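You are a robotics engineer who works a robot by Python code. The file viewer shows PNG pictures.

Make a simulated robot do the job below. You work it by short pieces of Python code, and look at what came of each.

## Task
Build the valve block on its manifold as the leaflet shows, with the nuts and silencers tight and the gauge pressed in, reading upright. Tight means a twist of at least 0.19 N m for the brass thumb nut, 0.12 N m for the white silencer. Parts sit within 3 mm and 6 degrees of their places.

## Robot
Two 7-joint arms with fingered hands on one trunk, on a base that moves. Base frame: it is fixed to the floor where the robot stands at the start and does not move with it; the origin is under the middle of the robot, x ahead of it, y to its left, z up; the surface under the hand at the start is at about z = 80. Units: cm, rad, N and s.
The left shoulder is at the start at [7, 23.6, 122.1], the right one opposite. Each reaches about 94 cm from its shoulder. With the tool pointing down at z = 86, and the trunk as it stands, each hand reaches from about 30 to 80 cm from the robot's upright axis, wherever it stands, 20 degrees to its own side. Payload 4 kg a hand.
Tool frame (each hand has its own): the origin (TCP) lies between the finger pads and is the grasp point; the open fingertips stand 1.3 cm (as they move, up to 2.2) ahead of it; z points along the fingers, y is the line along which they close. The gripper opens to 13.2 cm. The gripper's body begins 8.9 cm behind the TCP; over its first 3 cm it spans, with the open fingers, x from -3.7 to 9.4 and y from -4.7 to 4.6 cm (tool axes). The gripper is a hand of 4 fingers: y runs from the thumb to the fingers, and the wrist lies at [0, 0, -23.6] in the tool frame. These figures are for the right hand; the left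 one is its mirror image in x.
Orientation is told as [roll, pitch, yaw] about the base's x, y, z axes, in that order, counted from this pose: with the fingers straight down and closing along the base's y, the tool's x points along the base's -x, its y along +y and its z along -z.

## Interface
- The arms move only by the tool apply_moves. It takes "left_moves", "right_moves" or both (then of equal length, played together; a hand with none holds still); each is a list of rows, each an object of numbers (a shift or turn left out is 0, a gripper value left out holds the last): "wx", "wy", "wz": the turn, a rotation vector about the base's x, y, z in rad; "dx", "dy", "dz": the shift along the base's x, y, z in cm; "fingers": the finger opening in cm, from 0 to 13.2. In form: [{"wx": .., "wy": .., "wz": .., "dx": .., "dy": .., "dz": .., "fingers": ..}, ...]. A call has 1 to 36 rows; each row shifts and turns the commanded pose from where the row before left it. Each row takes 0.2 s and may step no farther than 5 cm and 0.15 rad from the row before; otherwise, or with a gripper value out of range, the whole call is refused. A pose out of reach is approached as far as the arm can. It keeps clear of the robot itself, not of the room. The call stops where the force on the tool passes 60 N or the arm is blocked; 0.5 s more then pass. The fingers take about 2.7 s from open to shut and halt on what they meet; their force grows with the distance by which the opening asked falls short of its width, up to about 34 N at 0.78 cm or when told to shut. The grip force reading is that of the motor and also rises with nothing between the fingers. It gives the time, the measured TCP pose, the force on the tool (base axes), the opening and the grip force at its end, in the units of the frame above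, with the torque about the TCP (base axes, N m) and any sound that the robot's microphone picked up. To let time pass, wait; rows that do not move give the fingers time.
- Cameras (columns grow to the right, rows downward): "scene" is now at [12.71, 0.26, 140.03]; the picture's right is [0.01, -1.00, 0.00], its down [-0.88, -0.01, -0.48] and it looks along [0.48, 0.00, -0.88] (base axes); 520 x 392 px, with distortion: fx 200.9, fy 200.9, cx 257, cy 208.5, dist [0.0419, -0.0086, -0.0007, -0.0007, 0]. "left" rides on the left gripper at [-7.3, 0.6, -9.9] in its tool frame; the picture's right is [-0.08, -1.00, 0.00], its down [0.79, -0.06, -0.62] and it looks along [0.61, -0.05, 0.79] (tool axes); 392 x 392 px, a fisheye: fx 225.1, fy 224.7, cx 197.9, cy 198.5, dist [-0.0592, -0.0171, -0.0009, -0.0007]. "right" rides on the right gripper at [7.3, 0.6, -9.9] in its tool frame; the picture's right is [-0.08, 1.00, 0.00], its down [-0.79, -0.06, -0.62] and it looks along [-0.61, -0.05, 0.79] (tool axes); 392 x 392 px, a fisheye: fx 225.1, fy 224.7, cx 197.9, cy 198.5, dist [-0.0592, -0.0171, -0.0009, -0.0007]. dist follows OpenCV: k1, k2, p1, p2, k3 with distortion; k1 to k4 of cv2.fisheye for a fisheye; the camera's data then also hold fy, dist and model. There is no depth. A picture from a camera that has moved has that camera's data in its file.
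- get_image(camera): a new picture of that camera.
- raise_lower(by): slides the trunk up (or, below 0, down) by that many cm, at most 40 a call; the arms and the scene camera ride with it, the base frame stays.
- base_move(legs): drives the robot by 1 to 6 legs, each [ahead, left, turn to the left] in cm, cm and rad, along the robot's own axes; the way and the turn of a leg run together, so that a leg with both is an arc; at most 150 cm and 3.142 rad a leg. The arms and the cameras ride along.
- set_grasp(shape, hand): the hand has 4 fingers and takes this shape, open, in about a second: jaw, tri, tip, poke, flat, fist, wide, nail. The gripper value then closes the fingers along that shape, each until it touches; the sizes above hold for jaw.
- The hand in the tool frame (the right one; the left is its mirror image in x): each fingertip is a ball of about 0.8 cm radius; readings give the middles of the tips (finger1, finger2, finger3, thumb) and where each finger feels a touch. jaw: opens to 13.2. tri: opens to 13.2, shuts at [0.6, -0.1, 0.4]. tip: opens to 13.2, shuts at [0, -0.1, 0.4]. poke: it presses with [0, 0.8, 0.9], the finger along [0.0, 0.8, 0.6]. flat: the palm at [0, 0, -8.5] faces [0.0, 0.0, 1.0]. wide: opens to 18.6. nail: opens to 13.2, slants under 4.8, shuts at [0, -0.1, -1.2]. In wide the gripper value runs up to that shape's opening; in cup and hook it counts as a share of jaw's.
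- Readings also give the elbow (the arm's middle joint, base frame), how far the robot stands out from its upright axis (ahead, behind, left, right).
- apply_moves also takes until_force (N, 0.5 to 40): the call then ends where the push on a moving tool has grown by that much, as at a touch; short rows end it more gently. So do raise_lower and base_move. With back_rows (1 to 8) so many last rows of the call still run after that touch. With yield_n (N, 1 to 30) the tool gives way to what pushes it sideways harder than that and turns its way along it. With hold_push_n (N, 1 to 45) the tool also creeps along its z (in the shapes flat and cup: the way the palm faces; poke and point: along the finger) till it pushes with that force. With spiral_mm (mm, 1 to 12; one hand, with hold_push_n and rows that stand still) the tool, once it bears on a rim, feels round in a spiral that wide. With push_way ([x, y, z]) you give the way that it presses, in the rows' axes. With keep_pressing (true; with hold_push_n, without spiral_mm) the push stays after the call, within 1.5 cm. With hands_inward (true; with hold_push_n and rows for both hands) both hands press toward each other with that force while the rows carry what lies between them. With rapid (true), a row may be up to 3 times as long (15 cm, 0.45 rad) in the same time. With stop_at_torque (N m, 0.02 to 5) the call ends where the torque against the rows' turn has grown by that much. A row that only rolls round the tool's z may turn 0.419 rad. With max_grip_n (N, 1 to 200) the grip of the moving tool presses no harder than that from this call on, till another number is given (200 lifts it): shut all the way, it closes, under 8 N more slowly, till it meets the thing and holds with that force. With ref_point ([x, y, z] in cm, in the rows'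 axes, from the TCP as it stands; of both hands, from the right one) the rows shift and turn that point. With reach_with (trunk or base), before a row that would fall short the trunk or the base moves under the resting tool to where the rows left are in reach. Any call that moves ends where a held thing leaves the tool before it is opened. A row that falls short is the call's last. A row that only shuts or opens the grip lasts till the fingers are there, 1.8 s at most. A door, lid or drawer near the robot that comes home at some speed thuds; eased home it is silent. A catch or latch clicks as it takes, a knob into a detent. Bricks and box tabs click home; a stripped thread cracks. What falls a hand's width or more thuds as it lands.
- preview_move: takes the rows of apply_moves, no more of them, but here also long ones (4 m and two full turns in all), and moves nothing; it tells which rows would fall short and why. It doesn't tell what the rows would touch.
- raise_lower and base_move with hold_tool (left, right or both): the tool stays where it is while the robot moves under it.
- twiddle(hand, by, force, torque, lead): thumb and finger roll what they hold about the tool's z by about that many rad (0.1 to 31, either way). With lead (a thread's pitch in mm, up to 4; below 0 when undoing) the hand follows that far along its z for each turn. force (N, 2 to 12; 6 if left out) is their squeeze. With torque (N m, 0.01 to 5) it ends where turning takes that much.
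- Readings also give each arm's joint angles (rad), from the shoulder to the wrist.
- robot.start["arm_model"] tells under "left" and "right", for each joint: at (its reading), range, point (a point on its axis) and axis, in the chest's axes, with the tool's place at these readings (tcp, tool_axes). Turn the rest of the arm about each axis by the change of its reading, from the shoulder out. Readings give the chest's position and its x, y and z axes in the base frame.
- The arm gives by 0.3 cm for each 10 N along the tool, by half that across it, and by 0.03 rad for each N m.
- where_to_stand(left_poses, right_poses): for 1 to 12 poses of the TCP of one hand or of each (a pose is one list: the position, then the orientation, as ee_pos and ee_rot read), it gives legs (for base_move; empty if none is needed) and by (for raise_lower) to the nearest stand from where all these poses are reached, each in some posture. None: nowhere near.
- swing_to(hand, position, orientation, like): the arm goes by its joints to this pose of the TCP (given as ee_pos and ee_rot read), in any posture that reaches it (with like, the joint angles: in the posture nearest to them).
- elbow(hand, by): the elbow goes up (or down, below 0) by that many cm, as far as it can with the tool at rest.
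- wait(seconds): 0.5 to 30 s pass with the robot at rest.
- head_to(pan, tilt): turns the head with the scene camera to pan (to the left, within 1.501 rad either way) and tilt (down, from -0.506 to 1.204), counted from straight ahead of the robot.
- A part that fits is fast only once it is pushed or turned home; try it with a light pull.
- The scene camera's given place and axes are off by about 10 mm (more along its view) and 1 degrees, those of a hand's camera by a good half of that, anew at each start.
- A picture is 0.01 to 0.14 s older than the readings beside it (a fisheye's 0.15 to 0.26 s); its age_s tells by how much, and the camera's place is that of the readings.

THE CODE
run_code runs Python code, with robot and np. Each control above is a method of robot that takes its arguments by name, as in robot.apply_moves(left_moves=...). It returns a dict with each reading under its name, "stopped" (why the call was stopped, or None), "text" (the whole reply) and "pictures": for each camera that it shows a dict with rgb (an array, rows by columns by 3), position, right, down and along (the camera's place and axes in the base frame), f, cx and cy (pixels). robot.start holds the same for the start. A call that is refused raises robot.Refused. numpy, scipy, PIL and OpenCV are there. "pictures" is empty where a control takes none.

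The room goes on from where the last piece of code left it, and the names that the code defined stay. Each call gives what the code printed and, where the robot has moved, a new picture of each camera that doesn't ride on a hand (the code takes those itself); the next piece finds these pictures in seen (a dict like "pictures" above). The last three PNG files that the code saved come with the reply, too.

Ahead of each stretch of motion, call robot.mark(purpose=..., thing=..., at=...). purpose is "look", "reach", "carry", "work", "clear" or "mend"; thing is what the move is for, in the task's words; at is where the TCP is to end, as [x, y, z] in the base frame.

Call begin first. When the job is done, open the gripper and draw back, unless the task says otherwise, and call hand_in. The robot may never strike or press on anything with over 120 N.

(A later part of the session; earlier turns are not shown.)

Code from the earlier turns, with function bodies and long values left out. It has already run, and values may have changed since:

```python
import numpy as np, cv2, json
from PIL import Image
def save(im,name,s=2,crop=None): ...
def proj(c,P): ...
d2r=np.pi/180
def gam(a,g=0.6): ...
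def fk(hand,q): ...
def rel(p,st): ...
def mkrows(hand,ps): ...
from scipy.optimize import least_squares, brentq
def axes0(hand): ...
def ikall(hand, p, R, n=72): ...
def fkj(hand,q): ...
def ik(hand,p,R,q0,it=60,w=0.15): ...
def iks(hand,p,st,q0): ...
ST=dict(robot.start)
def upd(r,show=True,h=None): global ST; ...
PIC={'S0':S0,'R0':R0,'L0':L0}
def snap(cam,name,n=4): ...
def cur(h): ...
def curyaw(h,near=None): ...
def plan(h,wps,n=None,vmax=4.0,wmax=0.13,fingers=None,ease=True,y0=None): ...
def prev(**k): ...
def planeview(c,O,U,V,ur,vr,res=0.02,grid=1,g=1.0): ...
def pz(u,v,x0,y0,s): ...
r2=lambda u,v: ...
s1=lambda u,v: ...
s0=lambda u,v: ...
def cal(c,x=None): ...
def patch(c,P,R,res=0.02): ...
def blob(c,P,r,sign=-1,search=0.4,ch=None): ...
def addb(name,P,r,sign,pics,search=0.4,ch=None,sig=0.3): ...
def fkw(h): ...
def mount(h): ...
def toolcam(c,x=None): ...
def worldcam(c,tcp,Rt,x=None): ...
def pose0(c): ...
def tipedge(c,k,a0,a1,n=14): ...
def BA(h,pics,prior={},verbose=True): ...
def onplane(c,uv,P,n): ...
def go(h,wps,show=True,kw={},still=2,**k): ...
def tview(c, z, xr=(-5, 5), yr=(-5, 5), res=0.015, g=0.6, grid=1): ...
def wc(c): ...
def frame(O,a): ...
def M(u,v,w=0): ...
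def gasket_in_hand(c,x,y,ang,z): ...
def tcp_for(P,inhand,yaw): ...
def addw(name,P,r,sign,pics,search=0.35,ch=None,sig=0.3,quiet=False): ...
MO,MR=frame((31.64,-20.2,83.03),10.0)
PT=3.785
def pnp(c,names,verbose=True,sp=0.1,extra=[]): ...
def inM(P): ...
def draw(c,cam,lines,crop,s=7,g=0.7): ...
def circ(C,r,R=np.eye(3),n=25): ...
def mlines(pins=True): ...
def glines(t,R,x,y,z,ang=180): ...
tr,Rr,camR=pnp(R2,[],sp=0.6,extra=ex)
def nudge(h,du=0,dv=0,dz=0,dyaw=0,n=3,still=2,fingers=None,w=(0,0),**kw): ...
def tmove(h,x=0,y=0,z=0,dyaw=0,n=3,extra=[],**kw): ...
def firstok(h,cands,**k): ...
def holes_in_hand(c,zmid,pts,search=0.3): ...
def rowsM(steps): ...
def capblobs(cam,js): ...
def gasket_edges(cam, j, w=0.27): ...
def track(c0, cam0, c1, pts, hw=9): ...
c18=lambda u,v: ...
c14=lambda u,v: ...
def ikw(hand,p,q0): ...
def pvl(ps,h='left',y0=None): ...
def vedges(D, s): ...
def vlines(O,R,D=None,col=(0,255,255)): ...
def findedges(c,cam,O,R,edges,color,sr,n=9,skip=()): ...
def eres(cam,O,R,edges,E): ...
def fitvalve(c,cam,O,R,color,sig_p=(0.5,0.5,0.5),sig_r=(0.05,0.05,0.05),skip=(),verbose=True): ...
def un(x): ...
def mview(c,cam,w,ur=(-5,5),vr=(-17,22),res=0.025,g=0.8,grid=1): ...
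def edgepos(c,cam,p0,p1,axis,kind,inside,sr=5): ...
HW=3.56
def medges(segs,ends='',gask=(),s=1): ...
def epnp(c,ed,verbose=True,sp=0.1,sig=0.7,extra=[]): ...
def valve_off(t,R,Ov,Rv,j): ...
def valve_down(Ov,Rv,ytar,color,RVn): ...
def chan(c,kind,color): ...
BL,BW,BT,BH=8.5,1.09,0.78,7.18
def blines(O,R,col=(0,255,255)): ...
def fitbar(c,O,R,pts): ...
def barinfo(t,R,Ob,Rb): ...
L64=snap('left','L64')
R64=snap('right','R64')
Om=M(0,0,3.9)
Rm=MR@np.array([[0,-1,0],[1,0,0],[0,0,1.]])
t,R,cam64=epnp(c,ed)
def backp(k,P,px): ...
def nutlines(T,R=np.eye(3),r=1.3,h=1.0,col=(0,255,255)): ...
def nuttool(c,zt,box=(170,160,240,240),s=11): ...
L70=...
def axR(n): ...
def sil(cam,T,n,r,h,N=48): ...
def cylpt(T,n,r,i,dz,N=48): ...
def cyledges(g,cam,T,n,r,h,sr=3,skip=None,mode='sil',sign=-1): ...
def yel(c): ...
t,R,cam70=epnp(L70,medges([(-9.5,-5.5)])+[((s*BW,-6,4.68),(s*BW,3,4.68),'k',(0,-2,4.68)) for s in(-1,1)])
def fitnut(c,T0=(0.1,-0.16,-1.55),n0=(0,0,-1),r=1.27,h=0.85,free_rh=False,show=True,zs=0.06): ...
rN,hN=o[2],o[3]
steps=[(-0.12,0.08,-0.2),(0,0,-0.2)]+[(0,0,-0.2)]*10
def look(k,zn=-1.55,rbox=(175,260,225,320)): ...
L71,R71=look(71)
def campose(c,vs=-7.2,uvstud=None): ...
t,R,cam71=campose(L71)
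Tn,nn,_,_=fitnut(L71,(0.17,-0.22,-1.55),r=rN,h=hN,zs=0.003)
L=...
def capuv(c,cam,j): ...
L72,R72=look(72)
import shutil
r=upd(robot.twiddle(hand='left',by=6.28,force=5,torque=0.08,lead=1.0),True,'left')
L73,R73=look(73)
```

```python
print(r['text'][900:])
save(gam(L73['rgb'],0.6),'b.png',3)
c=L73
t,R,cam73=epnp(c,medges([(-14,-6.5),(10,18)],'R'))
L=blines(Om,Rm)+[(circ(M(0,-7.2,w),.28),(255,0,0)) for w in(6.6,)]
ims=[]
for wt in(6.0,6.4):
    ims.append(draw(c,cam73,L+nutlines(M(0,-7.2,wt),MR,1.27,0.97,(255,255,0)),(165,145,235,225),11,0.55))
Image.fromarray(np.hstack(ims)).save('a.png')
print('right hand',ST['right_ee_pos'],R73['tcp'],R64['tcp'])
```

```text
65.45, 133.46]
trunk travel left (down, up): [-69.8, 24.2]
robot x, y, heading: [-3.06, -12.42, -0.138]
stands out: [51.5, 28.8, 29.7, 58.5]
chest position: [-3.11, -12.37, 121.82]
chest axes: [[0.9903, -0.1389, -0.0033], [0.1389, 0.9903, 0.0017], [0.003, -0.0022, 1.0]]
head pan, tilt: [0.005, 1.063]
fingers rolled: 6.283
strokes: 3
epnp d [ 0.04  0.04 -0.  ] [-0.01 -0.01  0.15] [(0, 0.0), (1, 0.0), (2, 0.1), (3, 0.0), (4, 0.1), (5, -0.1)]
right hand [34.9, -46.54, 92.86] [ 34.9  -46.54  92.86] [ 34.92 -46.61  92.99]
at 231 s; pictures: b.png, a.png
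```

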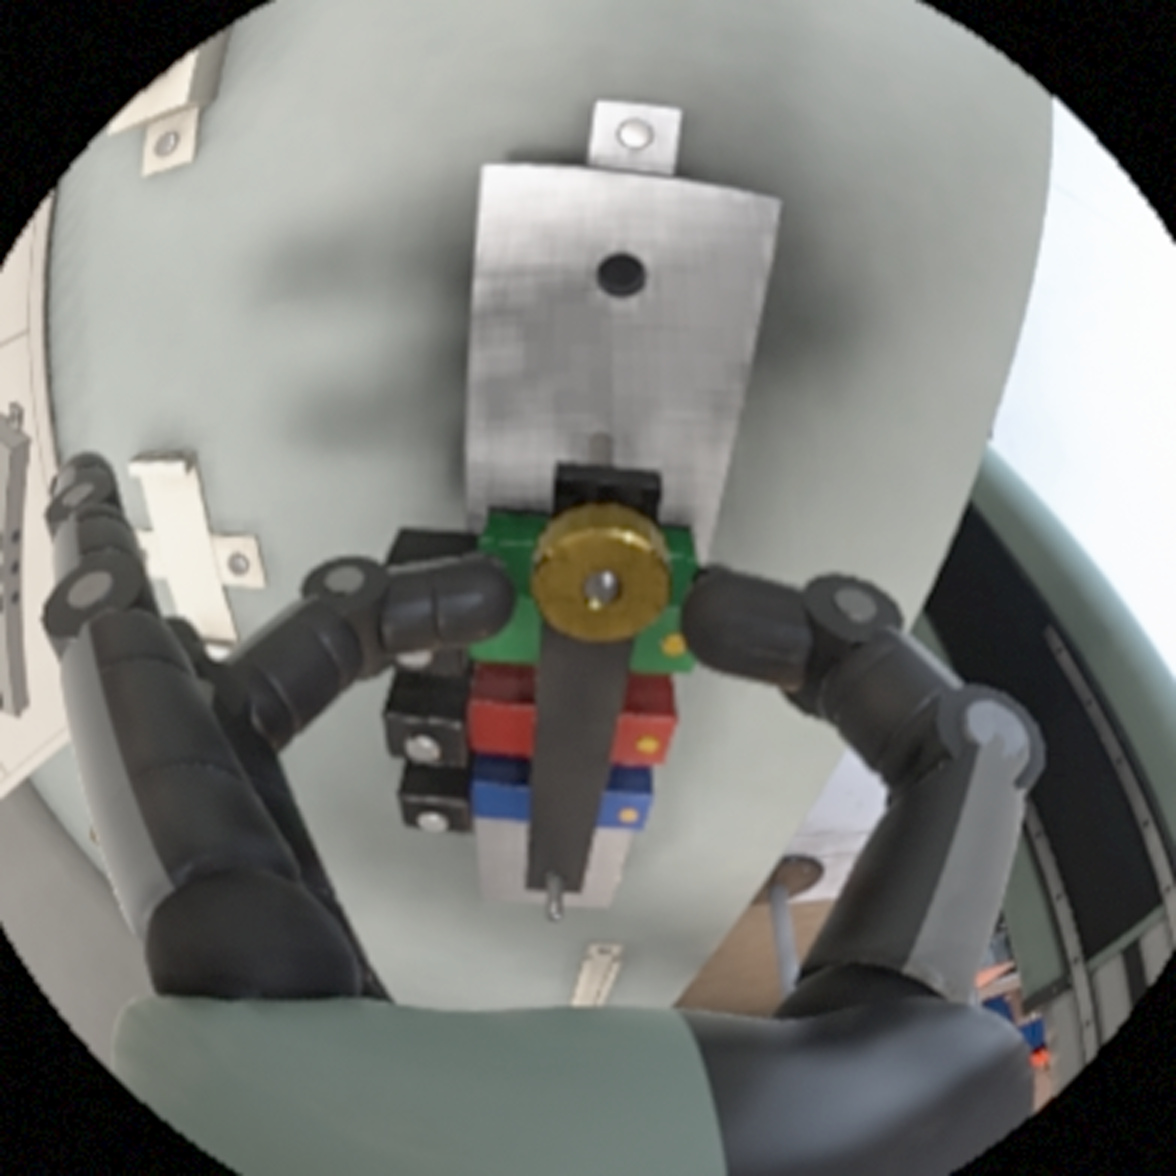

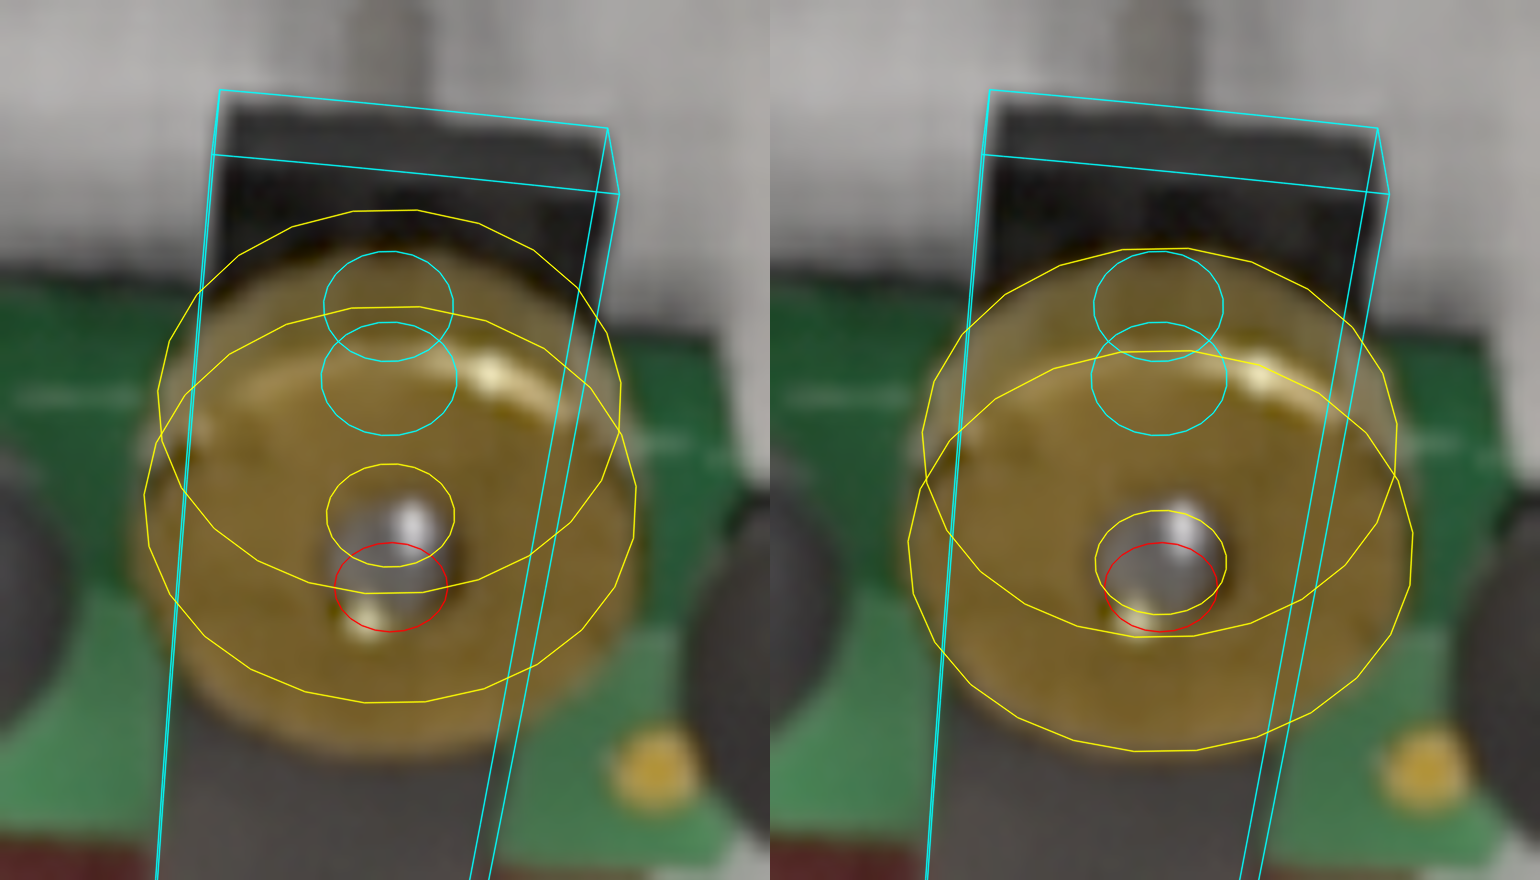

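```python
def roll(deg,fingers=None,mx=0.41):
    n=int(np.ceil(abs(deg)*d2r/mx)); rows=[{'wz':float(deg*d2r/n)} for i in range(n)]
    if fingers is not None:
        for x in rows: x['fingers']=fingers
    return rows
d=M(0,-7.2,6.55)-t; print('shift',MR.T@d)
rows=[dict(dx=float(d[0]),dy=float(d[1]),dz=float(d[2]),wx=-0.002,fingers=3.5),{'fingers':3.5}]+roll(235+78)+[{'dx':0.0}]*2
try: print(robot.preview_move(left_moves=rows)['text'][:500])
except Exception as e: print(e)
```

```text
shift [-0.10371555  0.08420775  0.54431346]
every row is in reach
left fingertips at the last pose, as now bent (base frame): [[39.8, -35.2, 90.8], [34.5, -28.6, 90.7], [42.0, -31.1, 90.4], [30.8, -26.0, 90.8]]
at 231 s; pictures: scene
```

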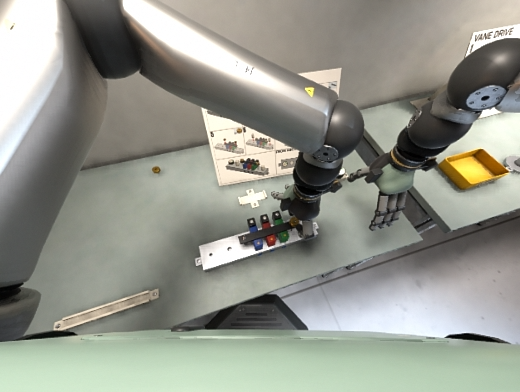

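```python
r=upd(robot.set_grasp(shape='tip',hand='left'),True,'left')
rows=[dict(dx=float(d[0]),dy=float(d[1]),dz=float(d[2]),fingers=3.6),{'fingers':3.6},{'fingers':3.6}]+roll(235+78)+[{'dx':0.0}]*2
r=upd(robot.apply_moves(left_moves=rows),True,'left')
L74=snap('left','L74'); R74=snap('right','R74'); save(gam(L74['rgb'],0.6),'b.png',3); print(ST['left_fingertips'],inM(pose0(L74)[0]))
Image.fromarray(draw(R74,camR,[],(150,245,250,345),9,0.55)).save('a.png')
```

```text
t 232.1 stopped: None
  left [32.86, -27.39, 89.01] [ 1.100e-01  6.000e-02 -7.798e+01] F [0.0, 0.3, 0.5] T [0.01, -0.03, 0.0] op 13.06 gf 0.1 q [ 1.85 -0.11 -1.88  1.8  -1.18  0.19 -2.45]
t 236.3 stopped: None
  left [32.83, -27.21, 89.63] [ 1.7000e-01  6.0000e-02 -1.2542e+02] F [0.2, 0.5, 0.3] T [-0.03, 0.02, 0.01] op 3.66 gf 0.0 q [ 1.83 -0.1  -1.83  1.81 -1.23  0.18  3.  ]
  * left_mean force [0.13, 0.11, -0.23]
  * right_mean force [0.24, -0.12, -0.04]
  * left joints allow a turn about the tool's z of [3.84, 0.0]
[[-2.31, 10.4, -1.19], [0.01, 2.62, 0.54], [2.29, 9.8, -0.77], [0.01, -2.79, 0.27]] [[ 0.0418173  -7.24927861  6.55240297]]
at 236 s; pictures: scene, b.png, a.png
```

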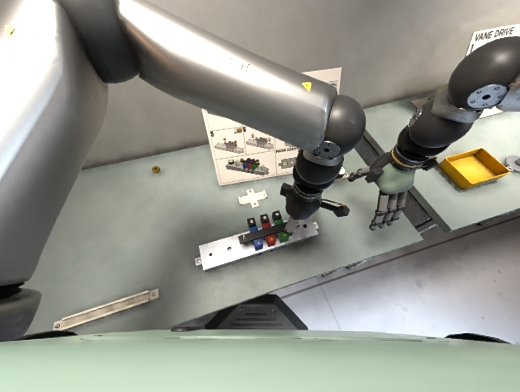

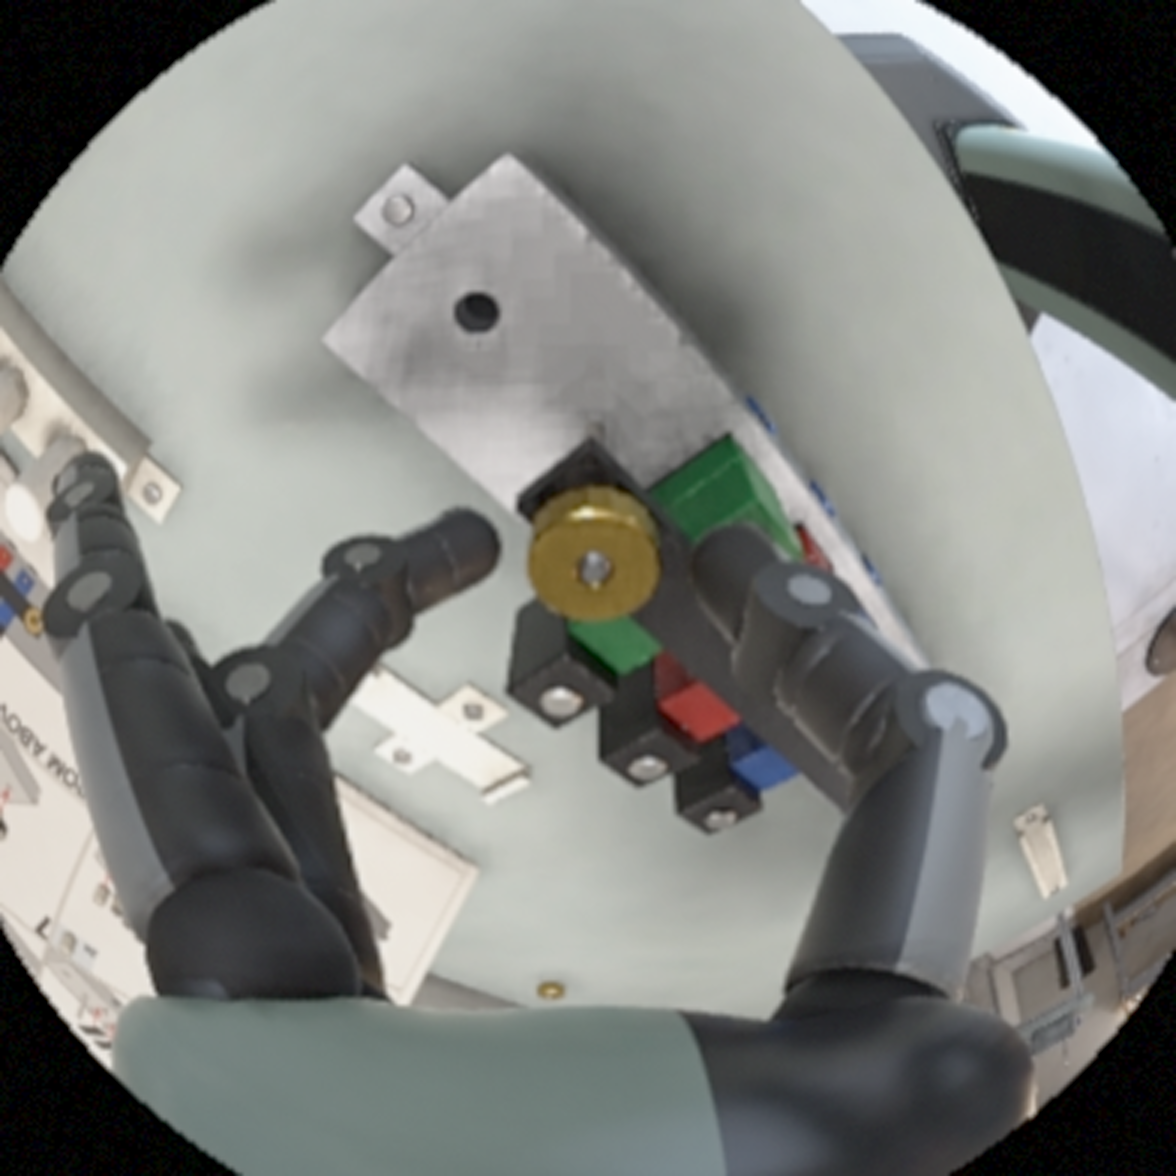

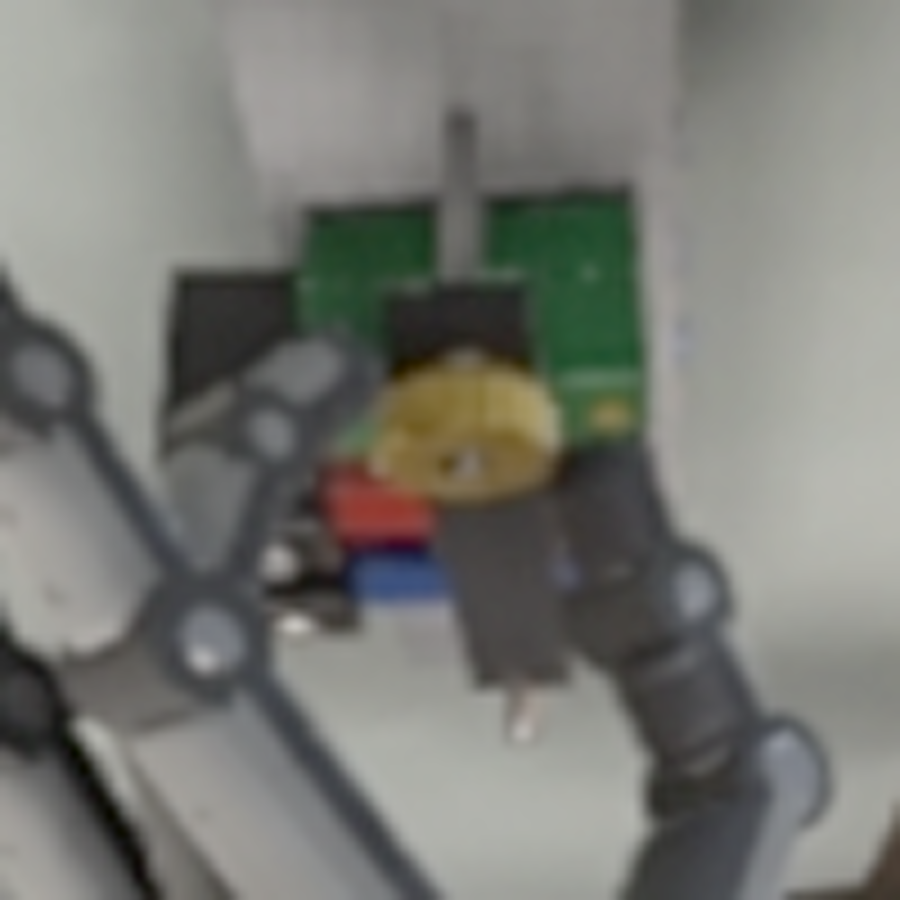

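```python
def nuth(c,cam,vs,w0,show=True):
    """nut on a stud: fit only its height and a small sideways shift"""
    g=cv2.GaussianBlur(yel(c),(0,0),0.5); n=np.array([0,0,1.]); x=np.array([0,0,w0])
    for it in range(3):
        E=cyledges(g,cam,M(x[0],vs+x[1],x[2]),n,rN,hN,3 if it==0 else 2)
        E=[e for e in E if e[4]>np.median([a[4] for a in E])*0.5]
        f=lambda x:np.r_[[(proj(cam,cylpt(M(x[0],vs+x[1],x[2]),n,rN+x[3],i,dz)[0])[0]-uv)@nn/0.5 for i,dz,uv,nn,s in E],x[:2]/0.01]
        x=least_squares(f,np.r_[x[:3],0],loss='soft_l1').x
    if show: print('nut top w',x.round(3),len(E))
    return x
t,R,cam74=epnp(L74,medges([(-14,-9)],'R')+[((-HW,-9,0),(-HW,-6.5,0),'m',(0,-8,0))],extra=[(M(0,-11.78,0),np.array([477/3-1/3,312/3-1/3]),0.5)])
print('TCP',inM(t))
x=nuth(L74,cam74,-7.2,6.45); nuth(L73,cam73,-7.2,6.45)
print('nut in tool',R.T@(M(0,-7.2,x[2])-t))
a=draw(L74,cam74,blines(Om,Rm)+nutlines(M(0,-7.2,x[2]),MR,rN,hN,(255,255,0)),(135,130,265,230),10,0.55); Image.fromarray(a).save('a.png')
```

```text
epnp d [-0.08  0.03  0.04] [ 0.   -0.    0.15] [(0, 0.1), (1, 0.1), (2, 0.1), (3, -0.2), (4, -0.1)]
TCP [[-0.035349   -7.20623132  6.59438493]]
nut top w [ 0.031 -0.017  6.479 -0.014] 48
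nut top w [ 1.000e-03  0.000e+00  6.431e+00 -2.000e-02] 48
nut in tool [0.02950247 0.020028   0.1158804 ]
at 236 s; pictures: a.png
```

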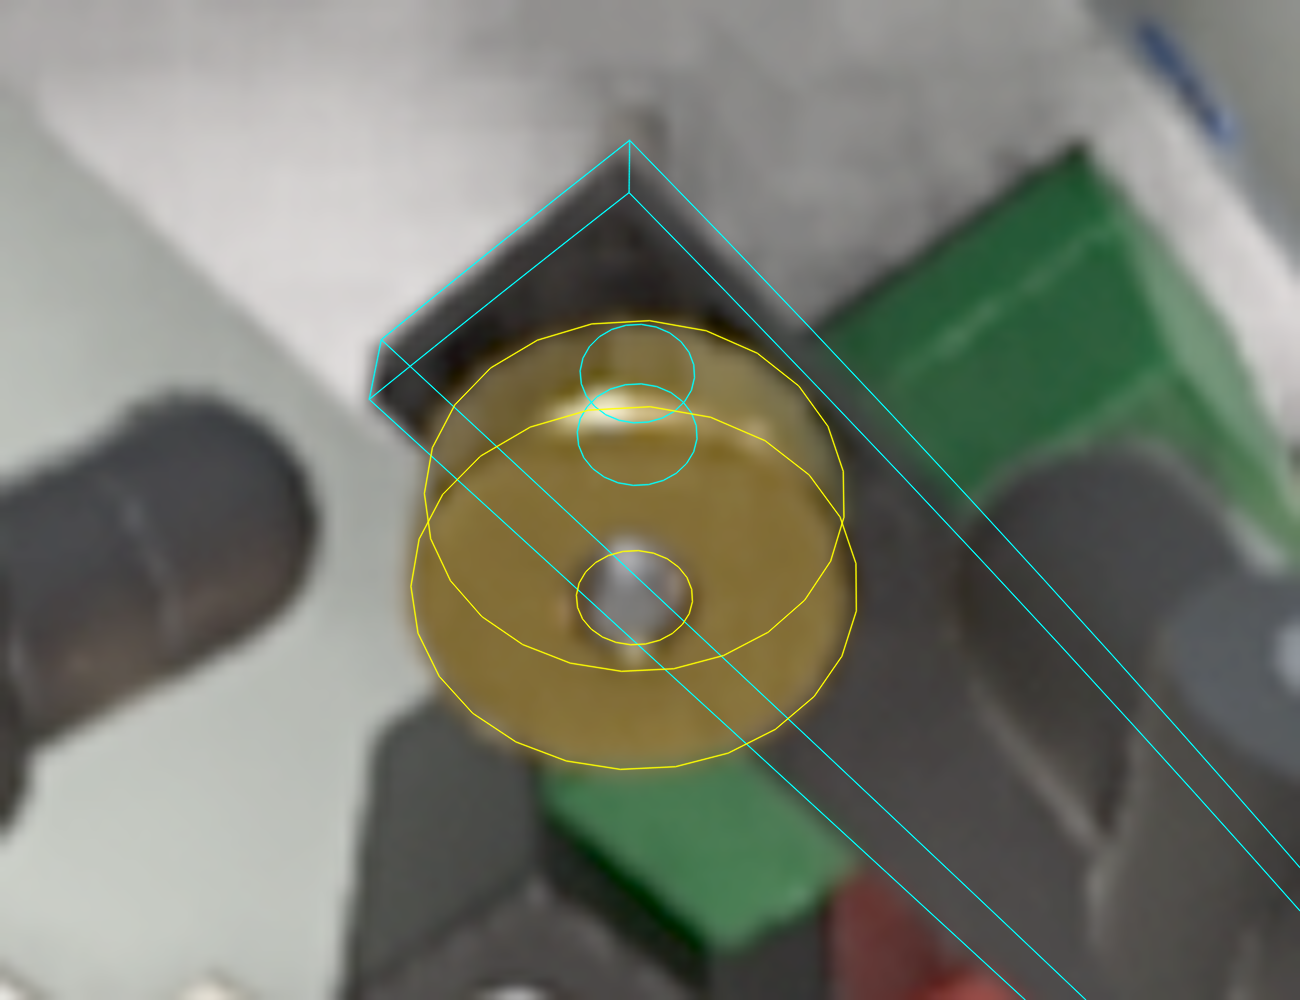

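```python
r=upd(robot.apply_moves(left_moves=[{'dz':-0.25,'fingers':2.9},{'fingers':1.5},{'dx':0.0}],max_grip_n=7),True,'left')
La=snap('left','L75a'); Ra=snap('right','R75a')
r=upd(robot.apply_moves(left_moves=roll(-210)+[{'dx':0.0}]*2,hold_push_n=2.5,stop_at_torque=0.1),True,'left')
L75=snap('left','L75'); R75=snap('right','R75'); save(gam(L75['rgb'],0.6),'b.png',3); print(ST['left_fingertips'],inM(pose0(L75)[0]))
Image.fromarray(np.hstack([draw(x,camR,[],(165,255,235,340),10,0.55) for x in (R74,R75)])).save('a.png')
```

```text
t 238.1 stopped: None
  left [32.71, -27.27, 89.16] [ 1.7000e-01  6.0000e-02 -1.2542e+02] F [0.3, 1.5, 0.4] T [-0.01, -0.02, 0.0] op 2.05 gf 7.1 q [ 1.82 -0.1  -1.84  1.8  -1.23  0.17  2.99]
  * left_mean force [0.13, 0.87, 0.1]
  * left_touch [None, [0.02, 1.24, 0.48], None, [0.01, -1.13, 0.29]]
  * right_mean force [0.06, -0.09, -0.01]
  * left joints allow a turn about the tool's z of [3.84, 0.0]
t 241.2 stopped: None
  left [32.48, -27.34, 89.11] [ 0.46 -0.17 24.47] F [-2.3, -1.3, 3.1] T [0.04, 0.03, 0.05] op 2.05 gf 7.0 q [ 2.15 -0.24 -2.14  1.86 -0.74  0.36 -0.49]
  * left_mean force [-2.64, -1.78, 2.59]
  * left_touch [None, [-0.03, 1.3, 0.62], None, [-0.01, -1.17, 0.28]]
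  * right_mean force [-0.41, -0.2, 0.21]
  * left joints allow a turn about the tool's z of [0.873, -3.665]
[[-2.26, 7.72, 0.4], [0.02, 1.73, 0.51], [2.25, 7.96, 0.39], [0.05, -1.89, 0.33]] [[-0.22932258 -7.24028777  6.10411892]]
at 241 s; pictures: scene, b.png, a.png
```

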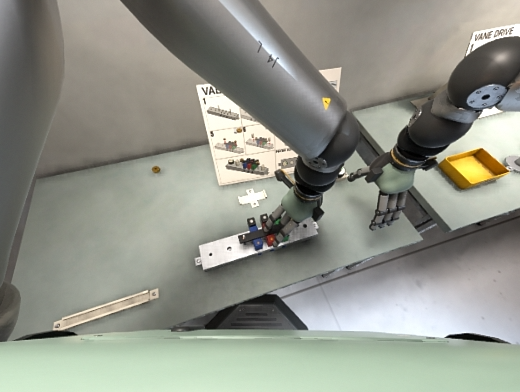

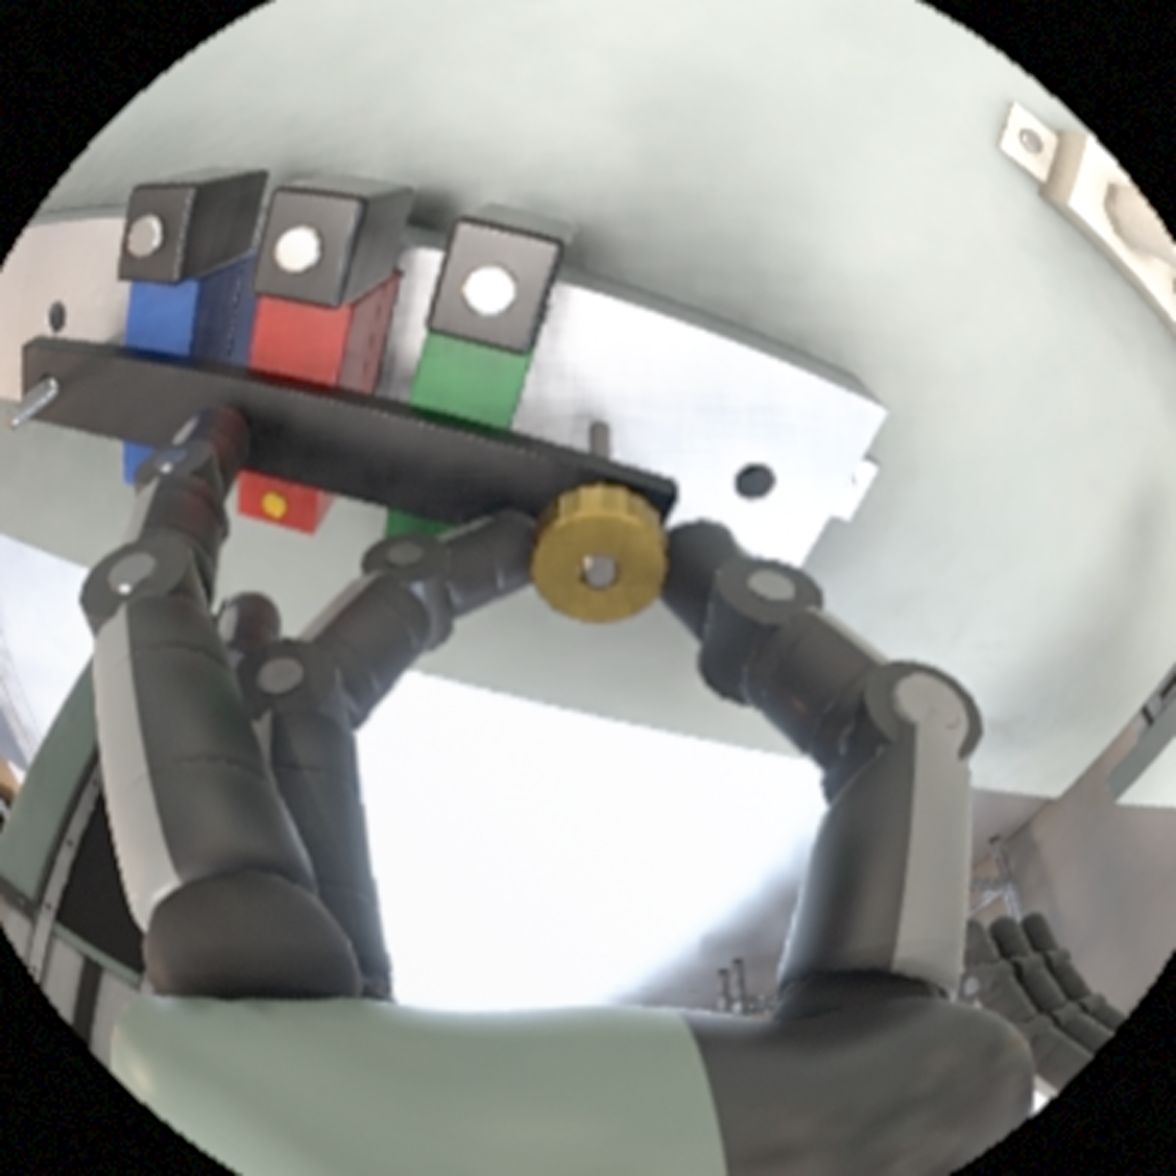

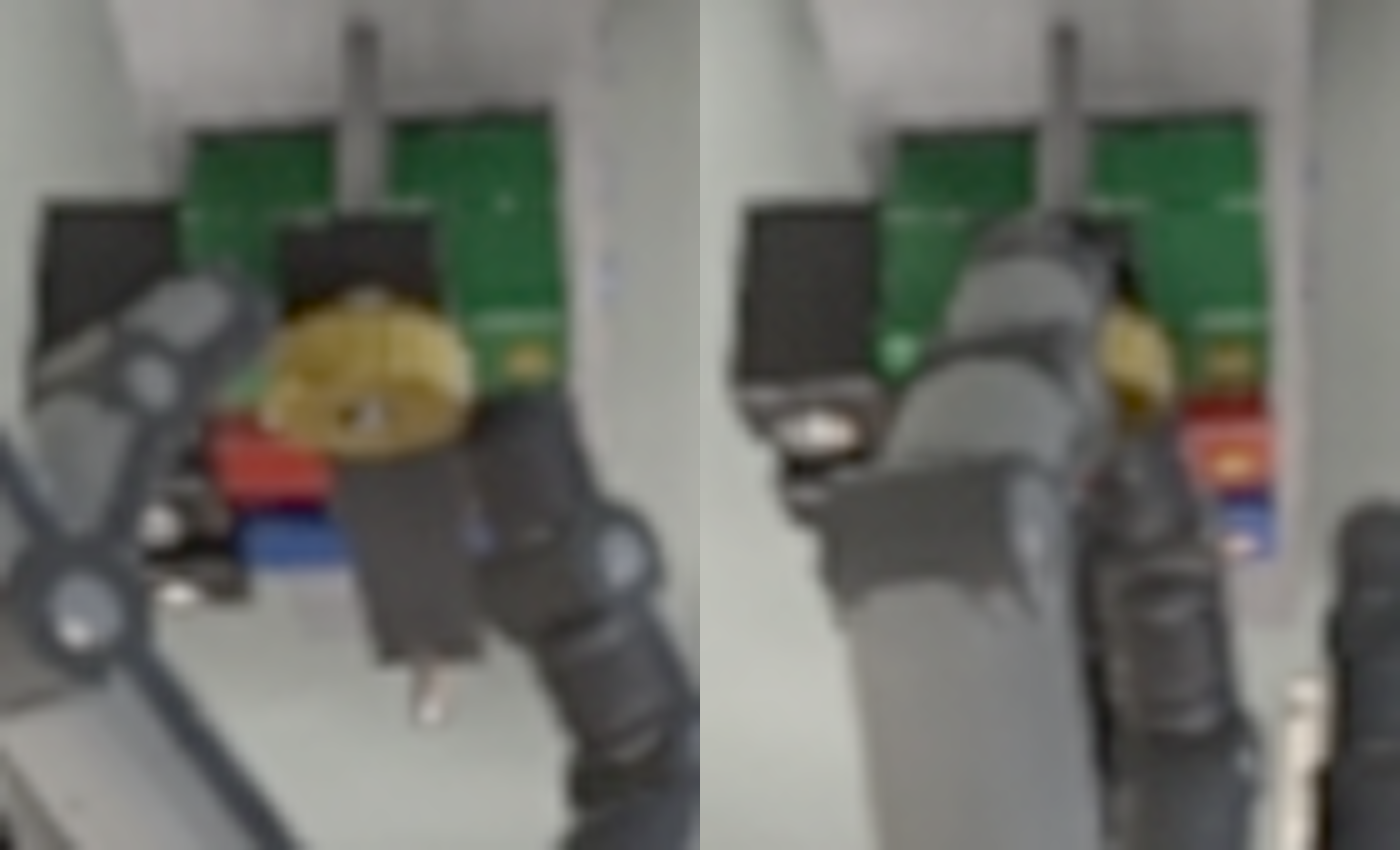

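```python
t,R,cam75=epnp(L75,[((HW,-14,0),(HW,-6.8,0),'m',(0,-8,0)),((HW,-14.48,0),(1.8,-14.48,0),'m',(0,0,0)),((-1.3,-14.48,0),(-3,-14.48,0),'m',(0,0,0))],extra=[(M(0,-11.78,0),np.array([754/3-1/3,481/3-1/3]),0.5),(M(0,11.75,0),np.array([57/3-1/3,317/3-1/3]),0.7)])
print('TCP',inM(t)); x=nuth(L75,cam75,-7.2,6.35)
ims=[]
for c in(L73,L74,PIC['L75a'],L75):
    tc=toolcam(c); ims.append(cv2.resize(gam(c['rgb'],0.6)[160:215,172:227],None,fx=12,fy=12,interpolation=cv2.INTER_CUBIC))
Image.fromarray(np.vstack([np.hstack(ims[:2]),np.hstack(ims[2:])])).save('a.png')
Image.fromarray(draw(L75,cam75,blines(Om,Rm)+nutlines(M(0,-7.2,x[2]),MR,rN,hN,(255,255,0))+[(circ(M(0,s*7.2,6.6),.25),(255,0,0)) for s in(-1,1)],(0,90,270,220),6,0.6)).save('b.png')
```

```text
epnp d [0.01 0.02 0.05] [-0.01 -0.01  0.15] [(0, 0.0), (1, -0.0), (2, 0.0)]
TCP [[-0.21999569 -7.21918309  6.1584032 ]]
nut top w [-1.000e-03  3.000e-03  6.412e+00 -3.700e-02] 43
at 241 s; pictures: a.png, b.png
```

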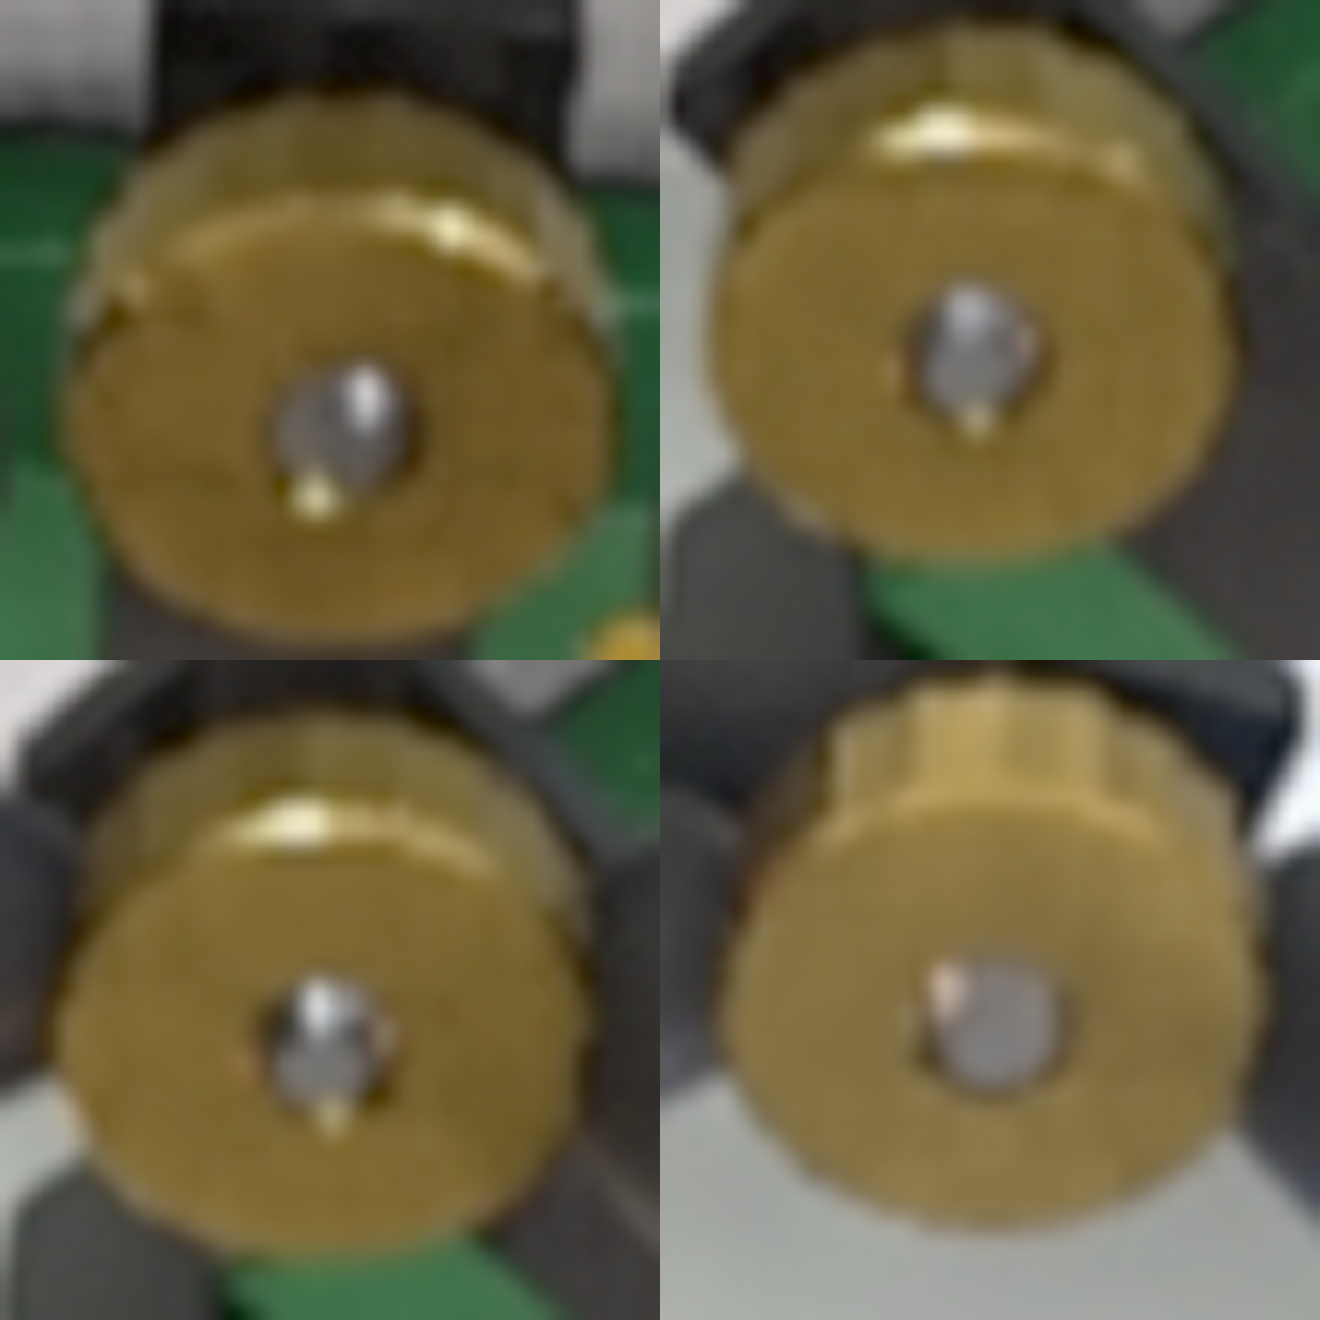

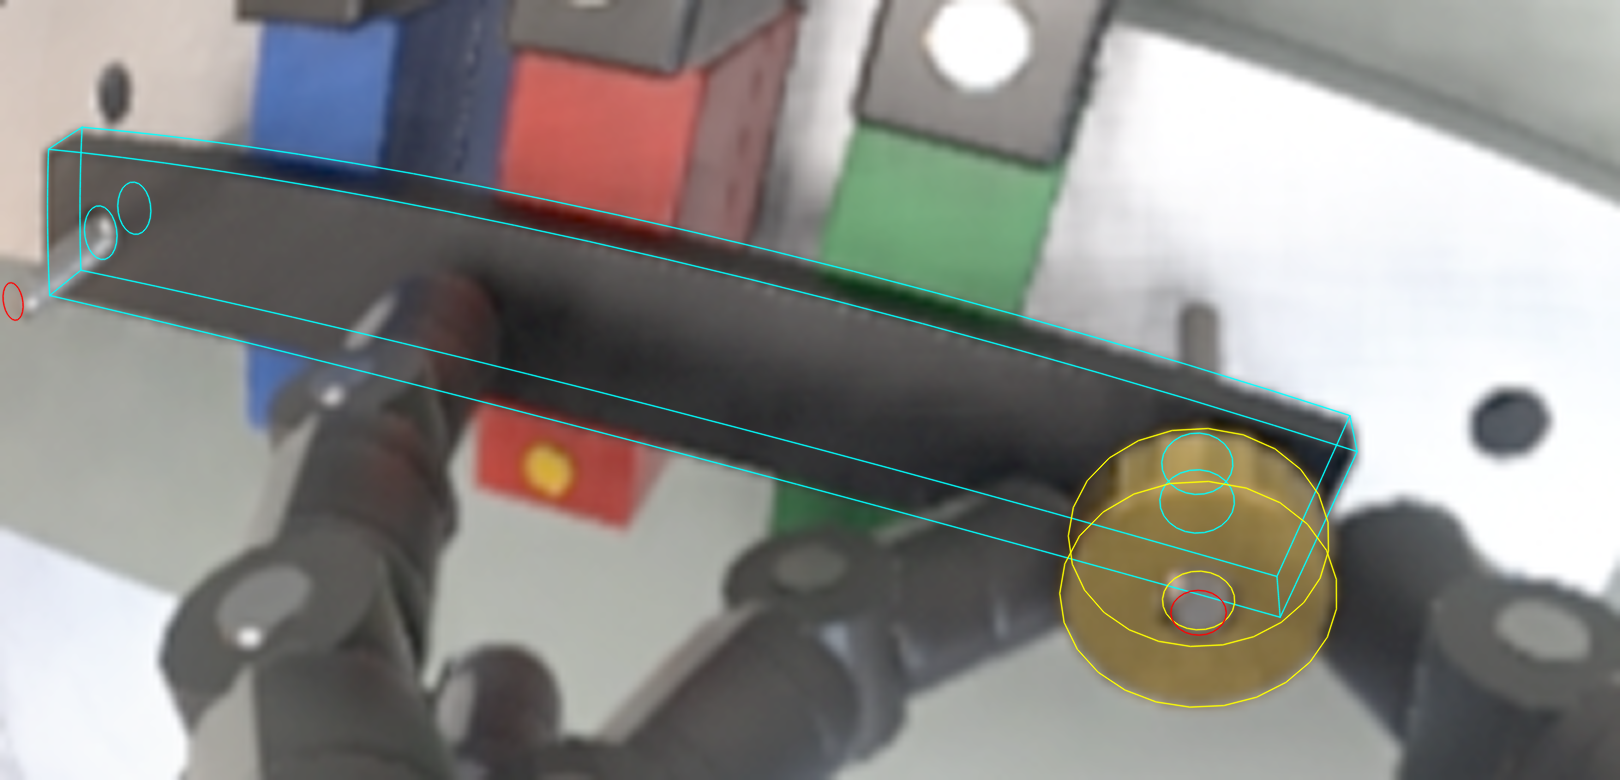

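```python
def pose2(c,verbose=False):
    cam0=wc(c); ex=[]
    uv,Q,sc=blob(cam0,M(0,-11.78,0),0.55,-1,0.45)
    if sc>8: ex=[(M(0,-11.78,0),uv,0.5)]
    yaw=ST['left_ee_rot'][2]/d2r%360
    ed=medges([(-14,-9)],'R')+[((-HW,-9,0),(-HW,-6.5,0),'m',(0,-8,0))] if yaw>180 else [((HW,-14,0),(HW,-6.8,0),'m',(0,-8,0)),((HW,-14.48,0),(1.8,-14.48,0),'m',(0,0,0)),((-1.3,-14.48,0),(-3,-14.48,0),'m',(0,0,0))]
    return epnp(c,ed,verbose,extra=ex)
def brief(r,h='left'): print('   t',r['t'],'stop',(r['stopped'] or '')[:90],'yaw',round(ST[h+'_ee_rot'][2]/d2r%360,1),'F',r.get(h+'_mean force',ST[h+'_wrist_force']),'T',ST[h+'_ft_torque'],'op',ST[h+'_opening'],'gf',ST[h+'_gripper_force'],[ (k,r[k]) for k in r if 'sound' in k or 'hear' in k]); return r
HIST=[]
def cycle(k,back=210,fwd=210,push=2.0,tq=0.1,wmin=6.12):
    r=upd(robot.apply_moves(left_moves=[{'fingers':3.1}]+roll(back)+[{'dx':0.0}]*2),False)
    c=snap('left','N%d'%k); cr=snap('right','NR%d'%k); t,R,cam=pose2(c); x=nuth(c,cam,-7.2,HIST[-1] if HIST else 6.4,False); HIST.append(x[2])
    d=M(0,-7.2,max(x[2]-0.15,wmin))-t; print(k,'TCP',inM(t)[0].round(2),'nut top',x.round(3))
    if np.linalg.norm(d)<0.08: d*=0
    r=upd(robot.apply_moves(left_moves=[dict(dx=float(d[0]),dy=float(d[1]),dz=float(d[2]),fingers=1.5),{'fingers':1.5}]),False); brief(r)
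    kw=dict(hold_push_n=push) if push else {}
    r=upd(robot.apply_moves(left_moves=roll(-fwd),stop_at_torque=tq,**kw),False); brief(r); return r
for k in(1,2):
    r=cycle(k)
    if r['stopped']: break
ims=[cv2.resize(gam(PIC[k]['rgb'],0.6)[160:215,172:227],None,fx=9,fy=9,interpolation=cv2.INTER_CUBIC) for k in('L74','N1','N2') if k in PIC]
im2=[cv2.resize(gam(PIC[k]['rgb'],0.6)[265:320,175:230],None,fx=9,fy=9,interpolation=cv2.INTER_CUBIC) for k in('R74','NR1','NR2') if k in PIC]
Image.fromarray(np.vstack([np.hstack(ims),np.hstack(im2)])).save('a.png')
```

```text
1 TCP [ 0.14 -7.17  6.06] nut top [ 6.000e-03 -4.000e-03  6.434e+00 -4.000e-03]
   t 245.8 stop  yaw 234.5 F [-0.3, 0.2, 1.9] T [-0.01, 0.02, 0.0] op 2.17 gf 7.4 []
   t 248.4 stop  yaw 24.6 F [-2.3, -1.0, 2.0] T [0.02, 0.02, 0.08] op 2.15 gf 6.9 []
2 TCP [ 0.08 -7.22  6.07] nut top [ 0.019 -0.011  6.385 -0.007]
   t 253.0 stop  yaw 234.9 F [0.4, 0.0, 1.3] T [0.0, 0.03, 0.01] op 2.36 gf 6.0 []
   t 255.6 stop  yaw 24.4 F [4.0, 1.2, 1.9] T [0.03, 0.05, 0.02] op 2.23 gf 7.3 []
at 256 s; pictures: scene, a.png
```

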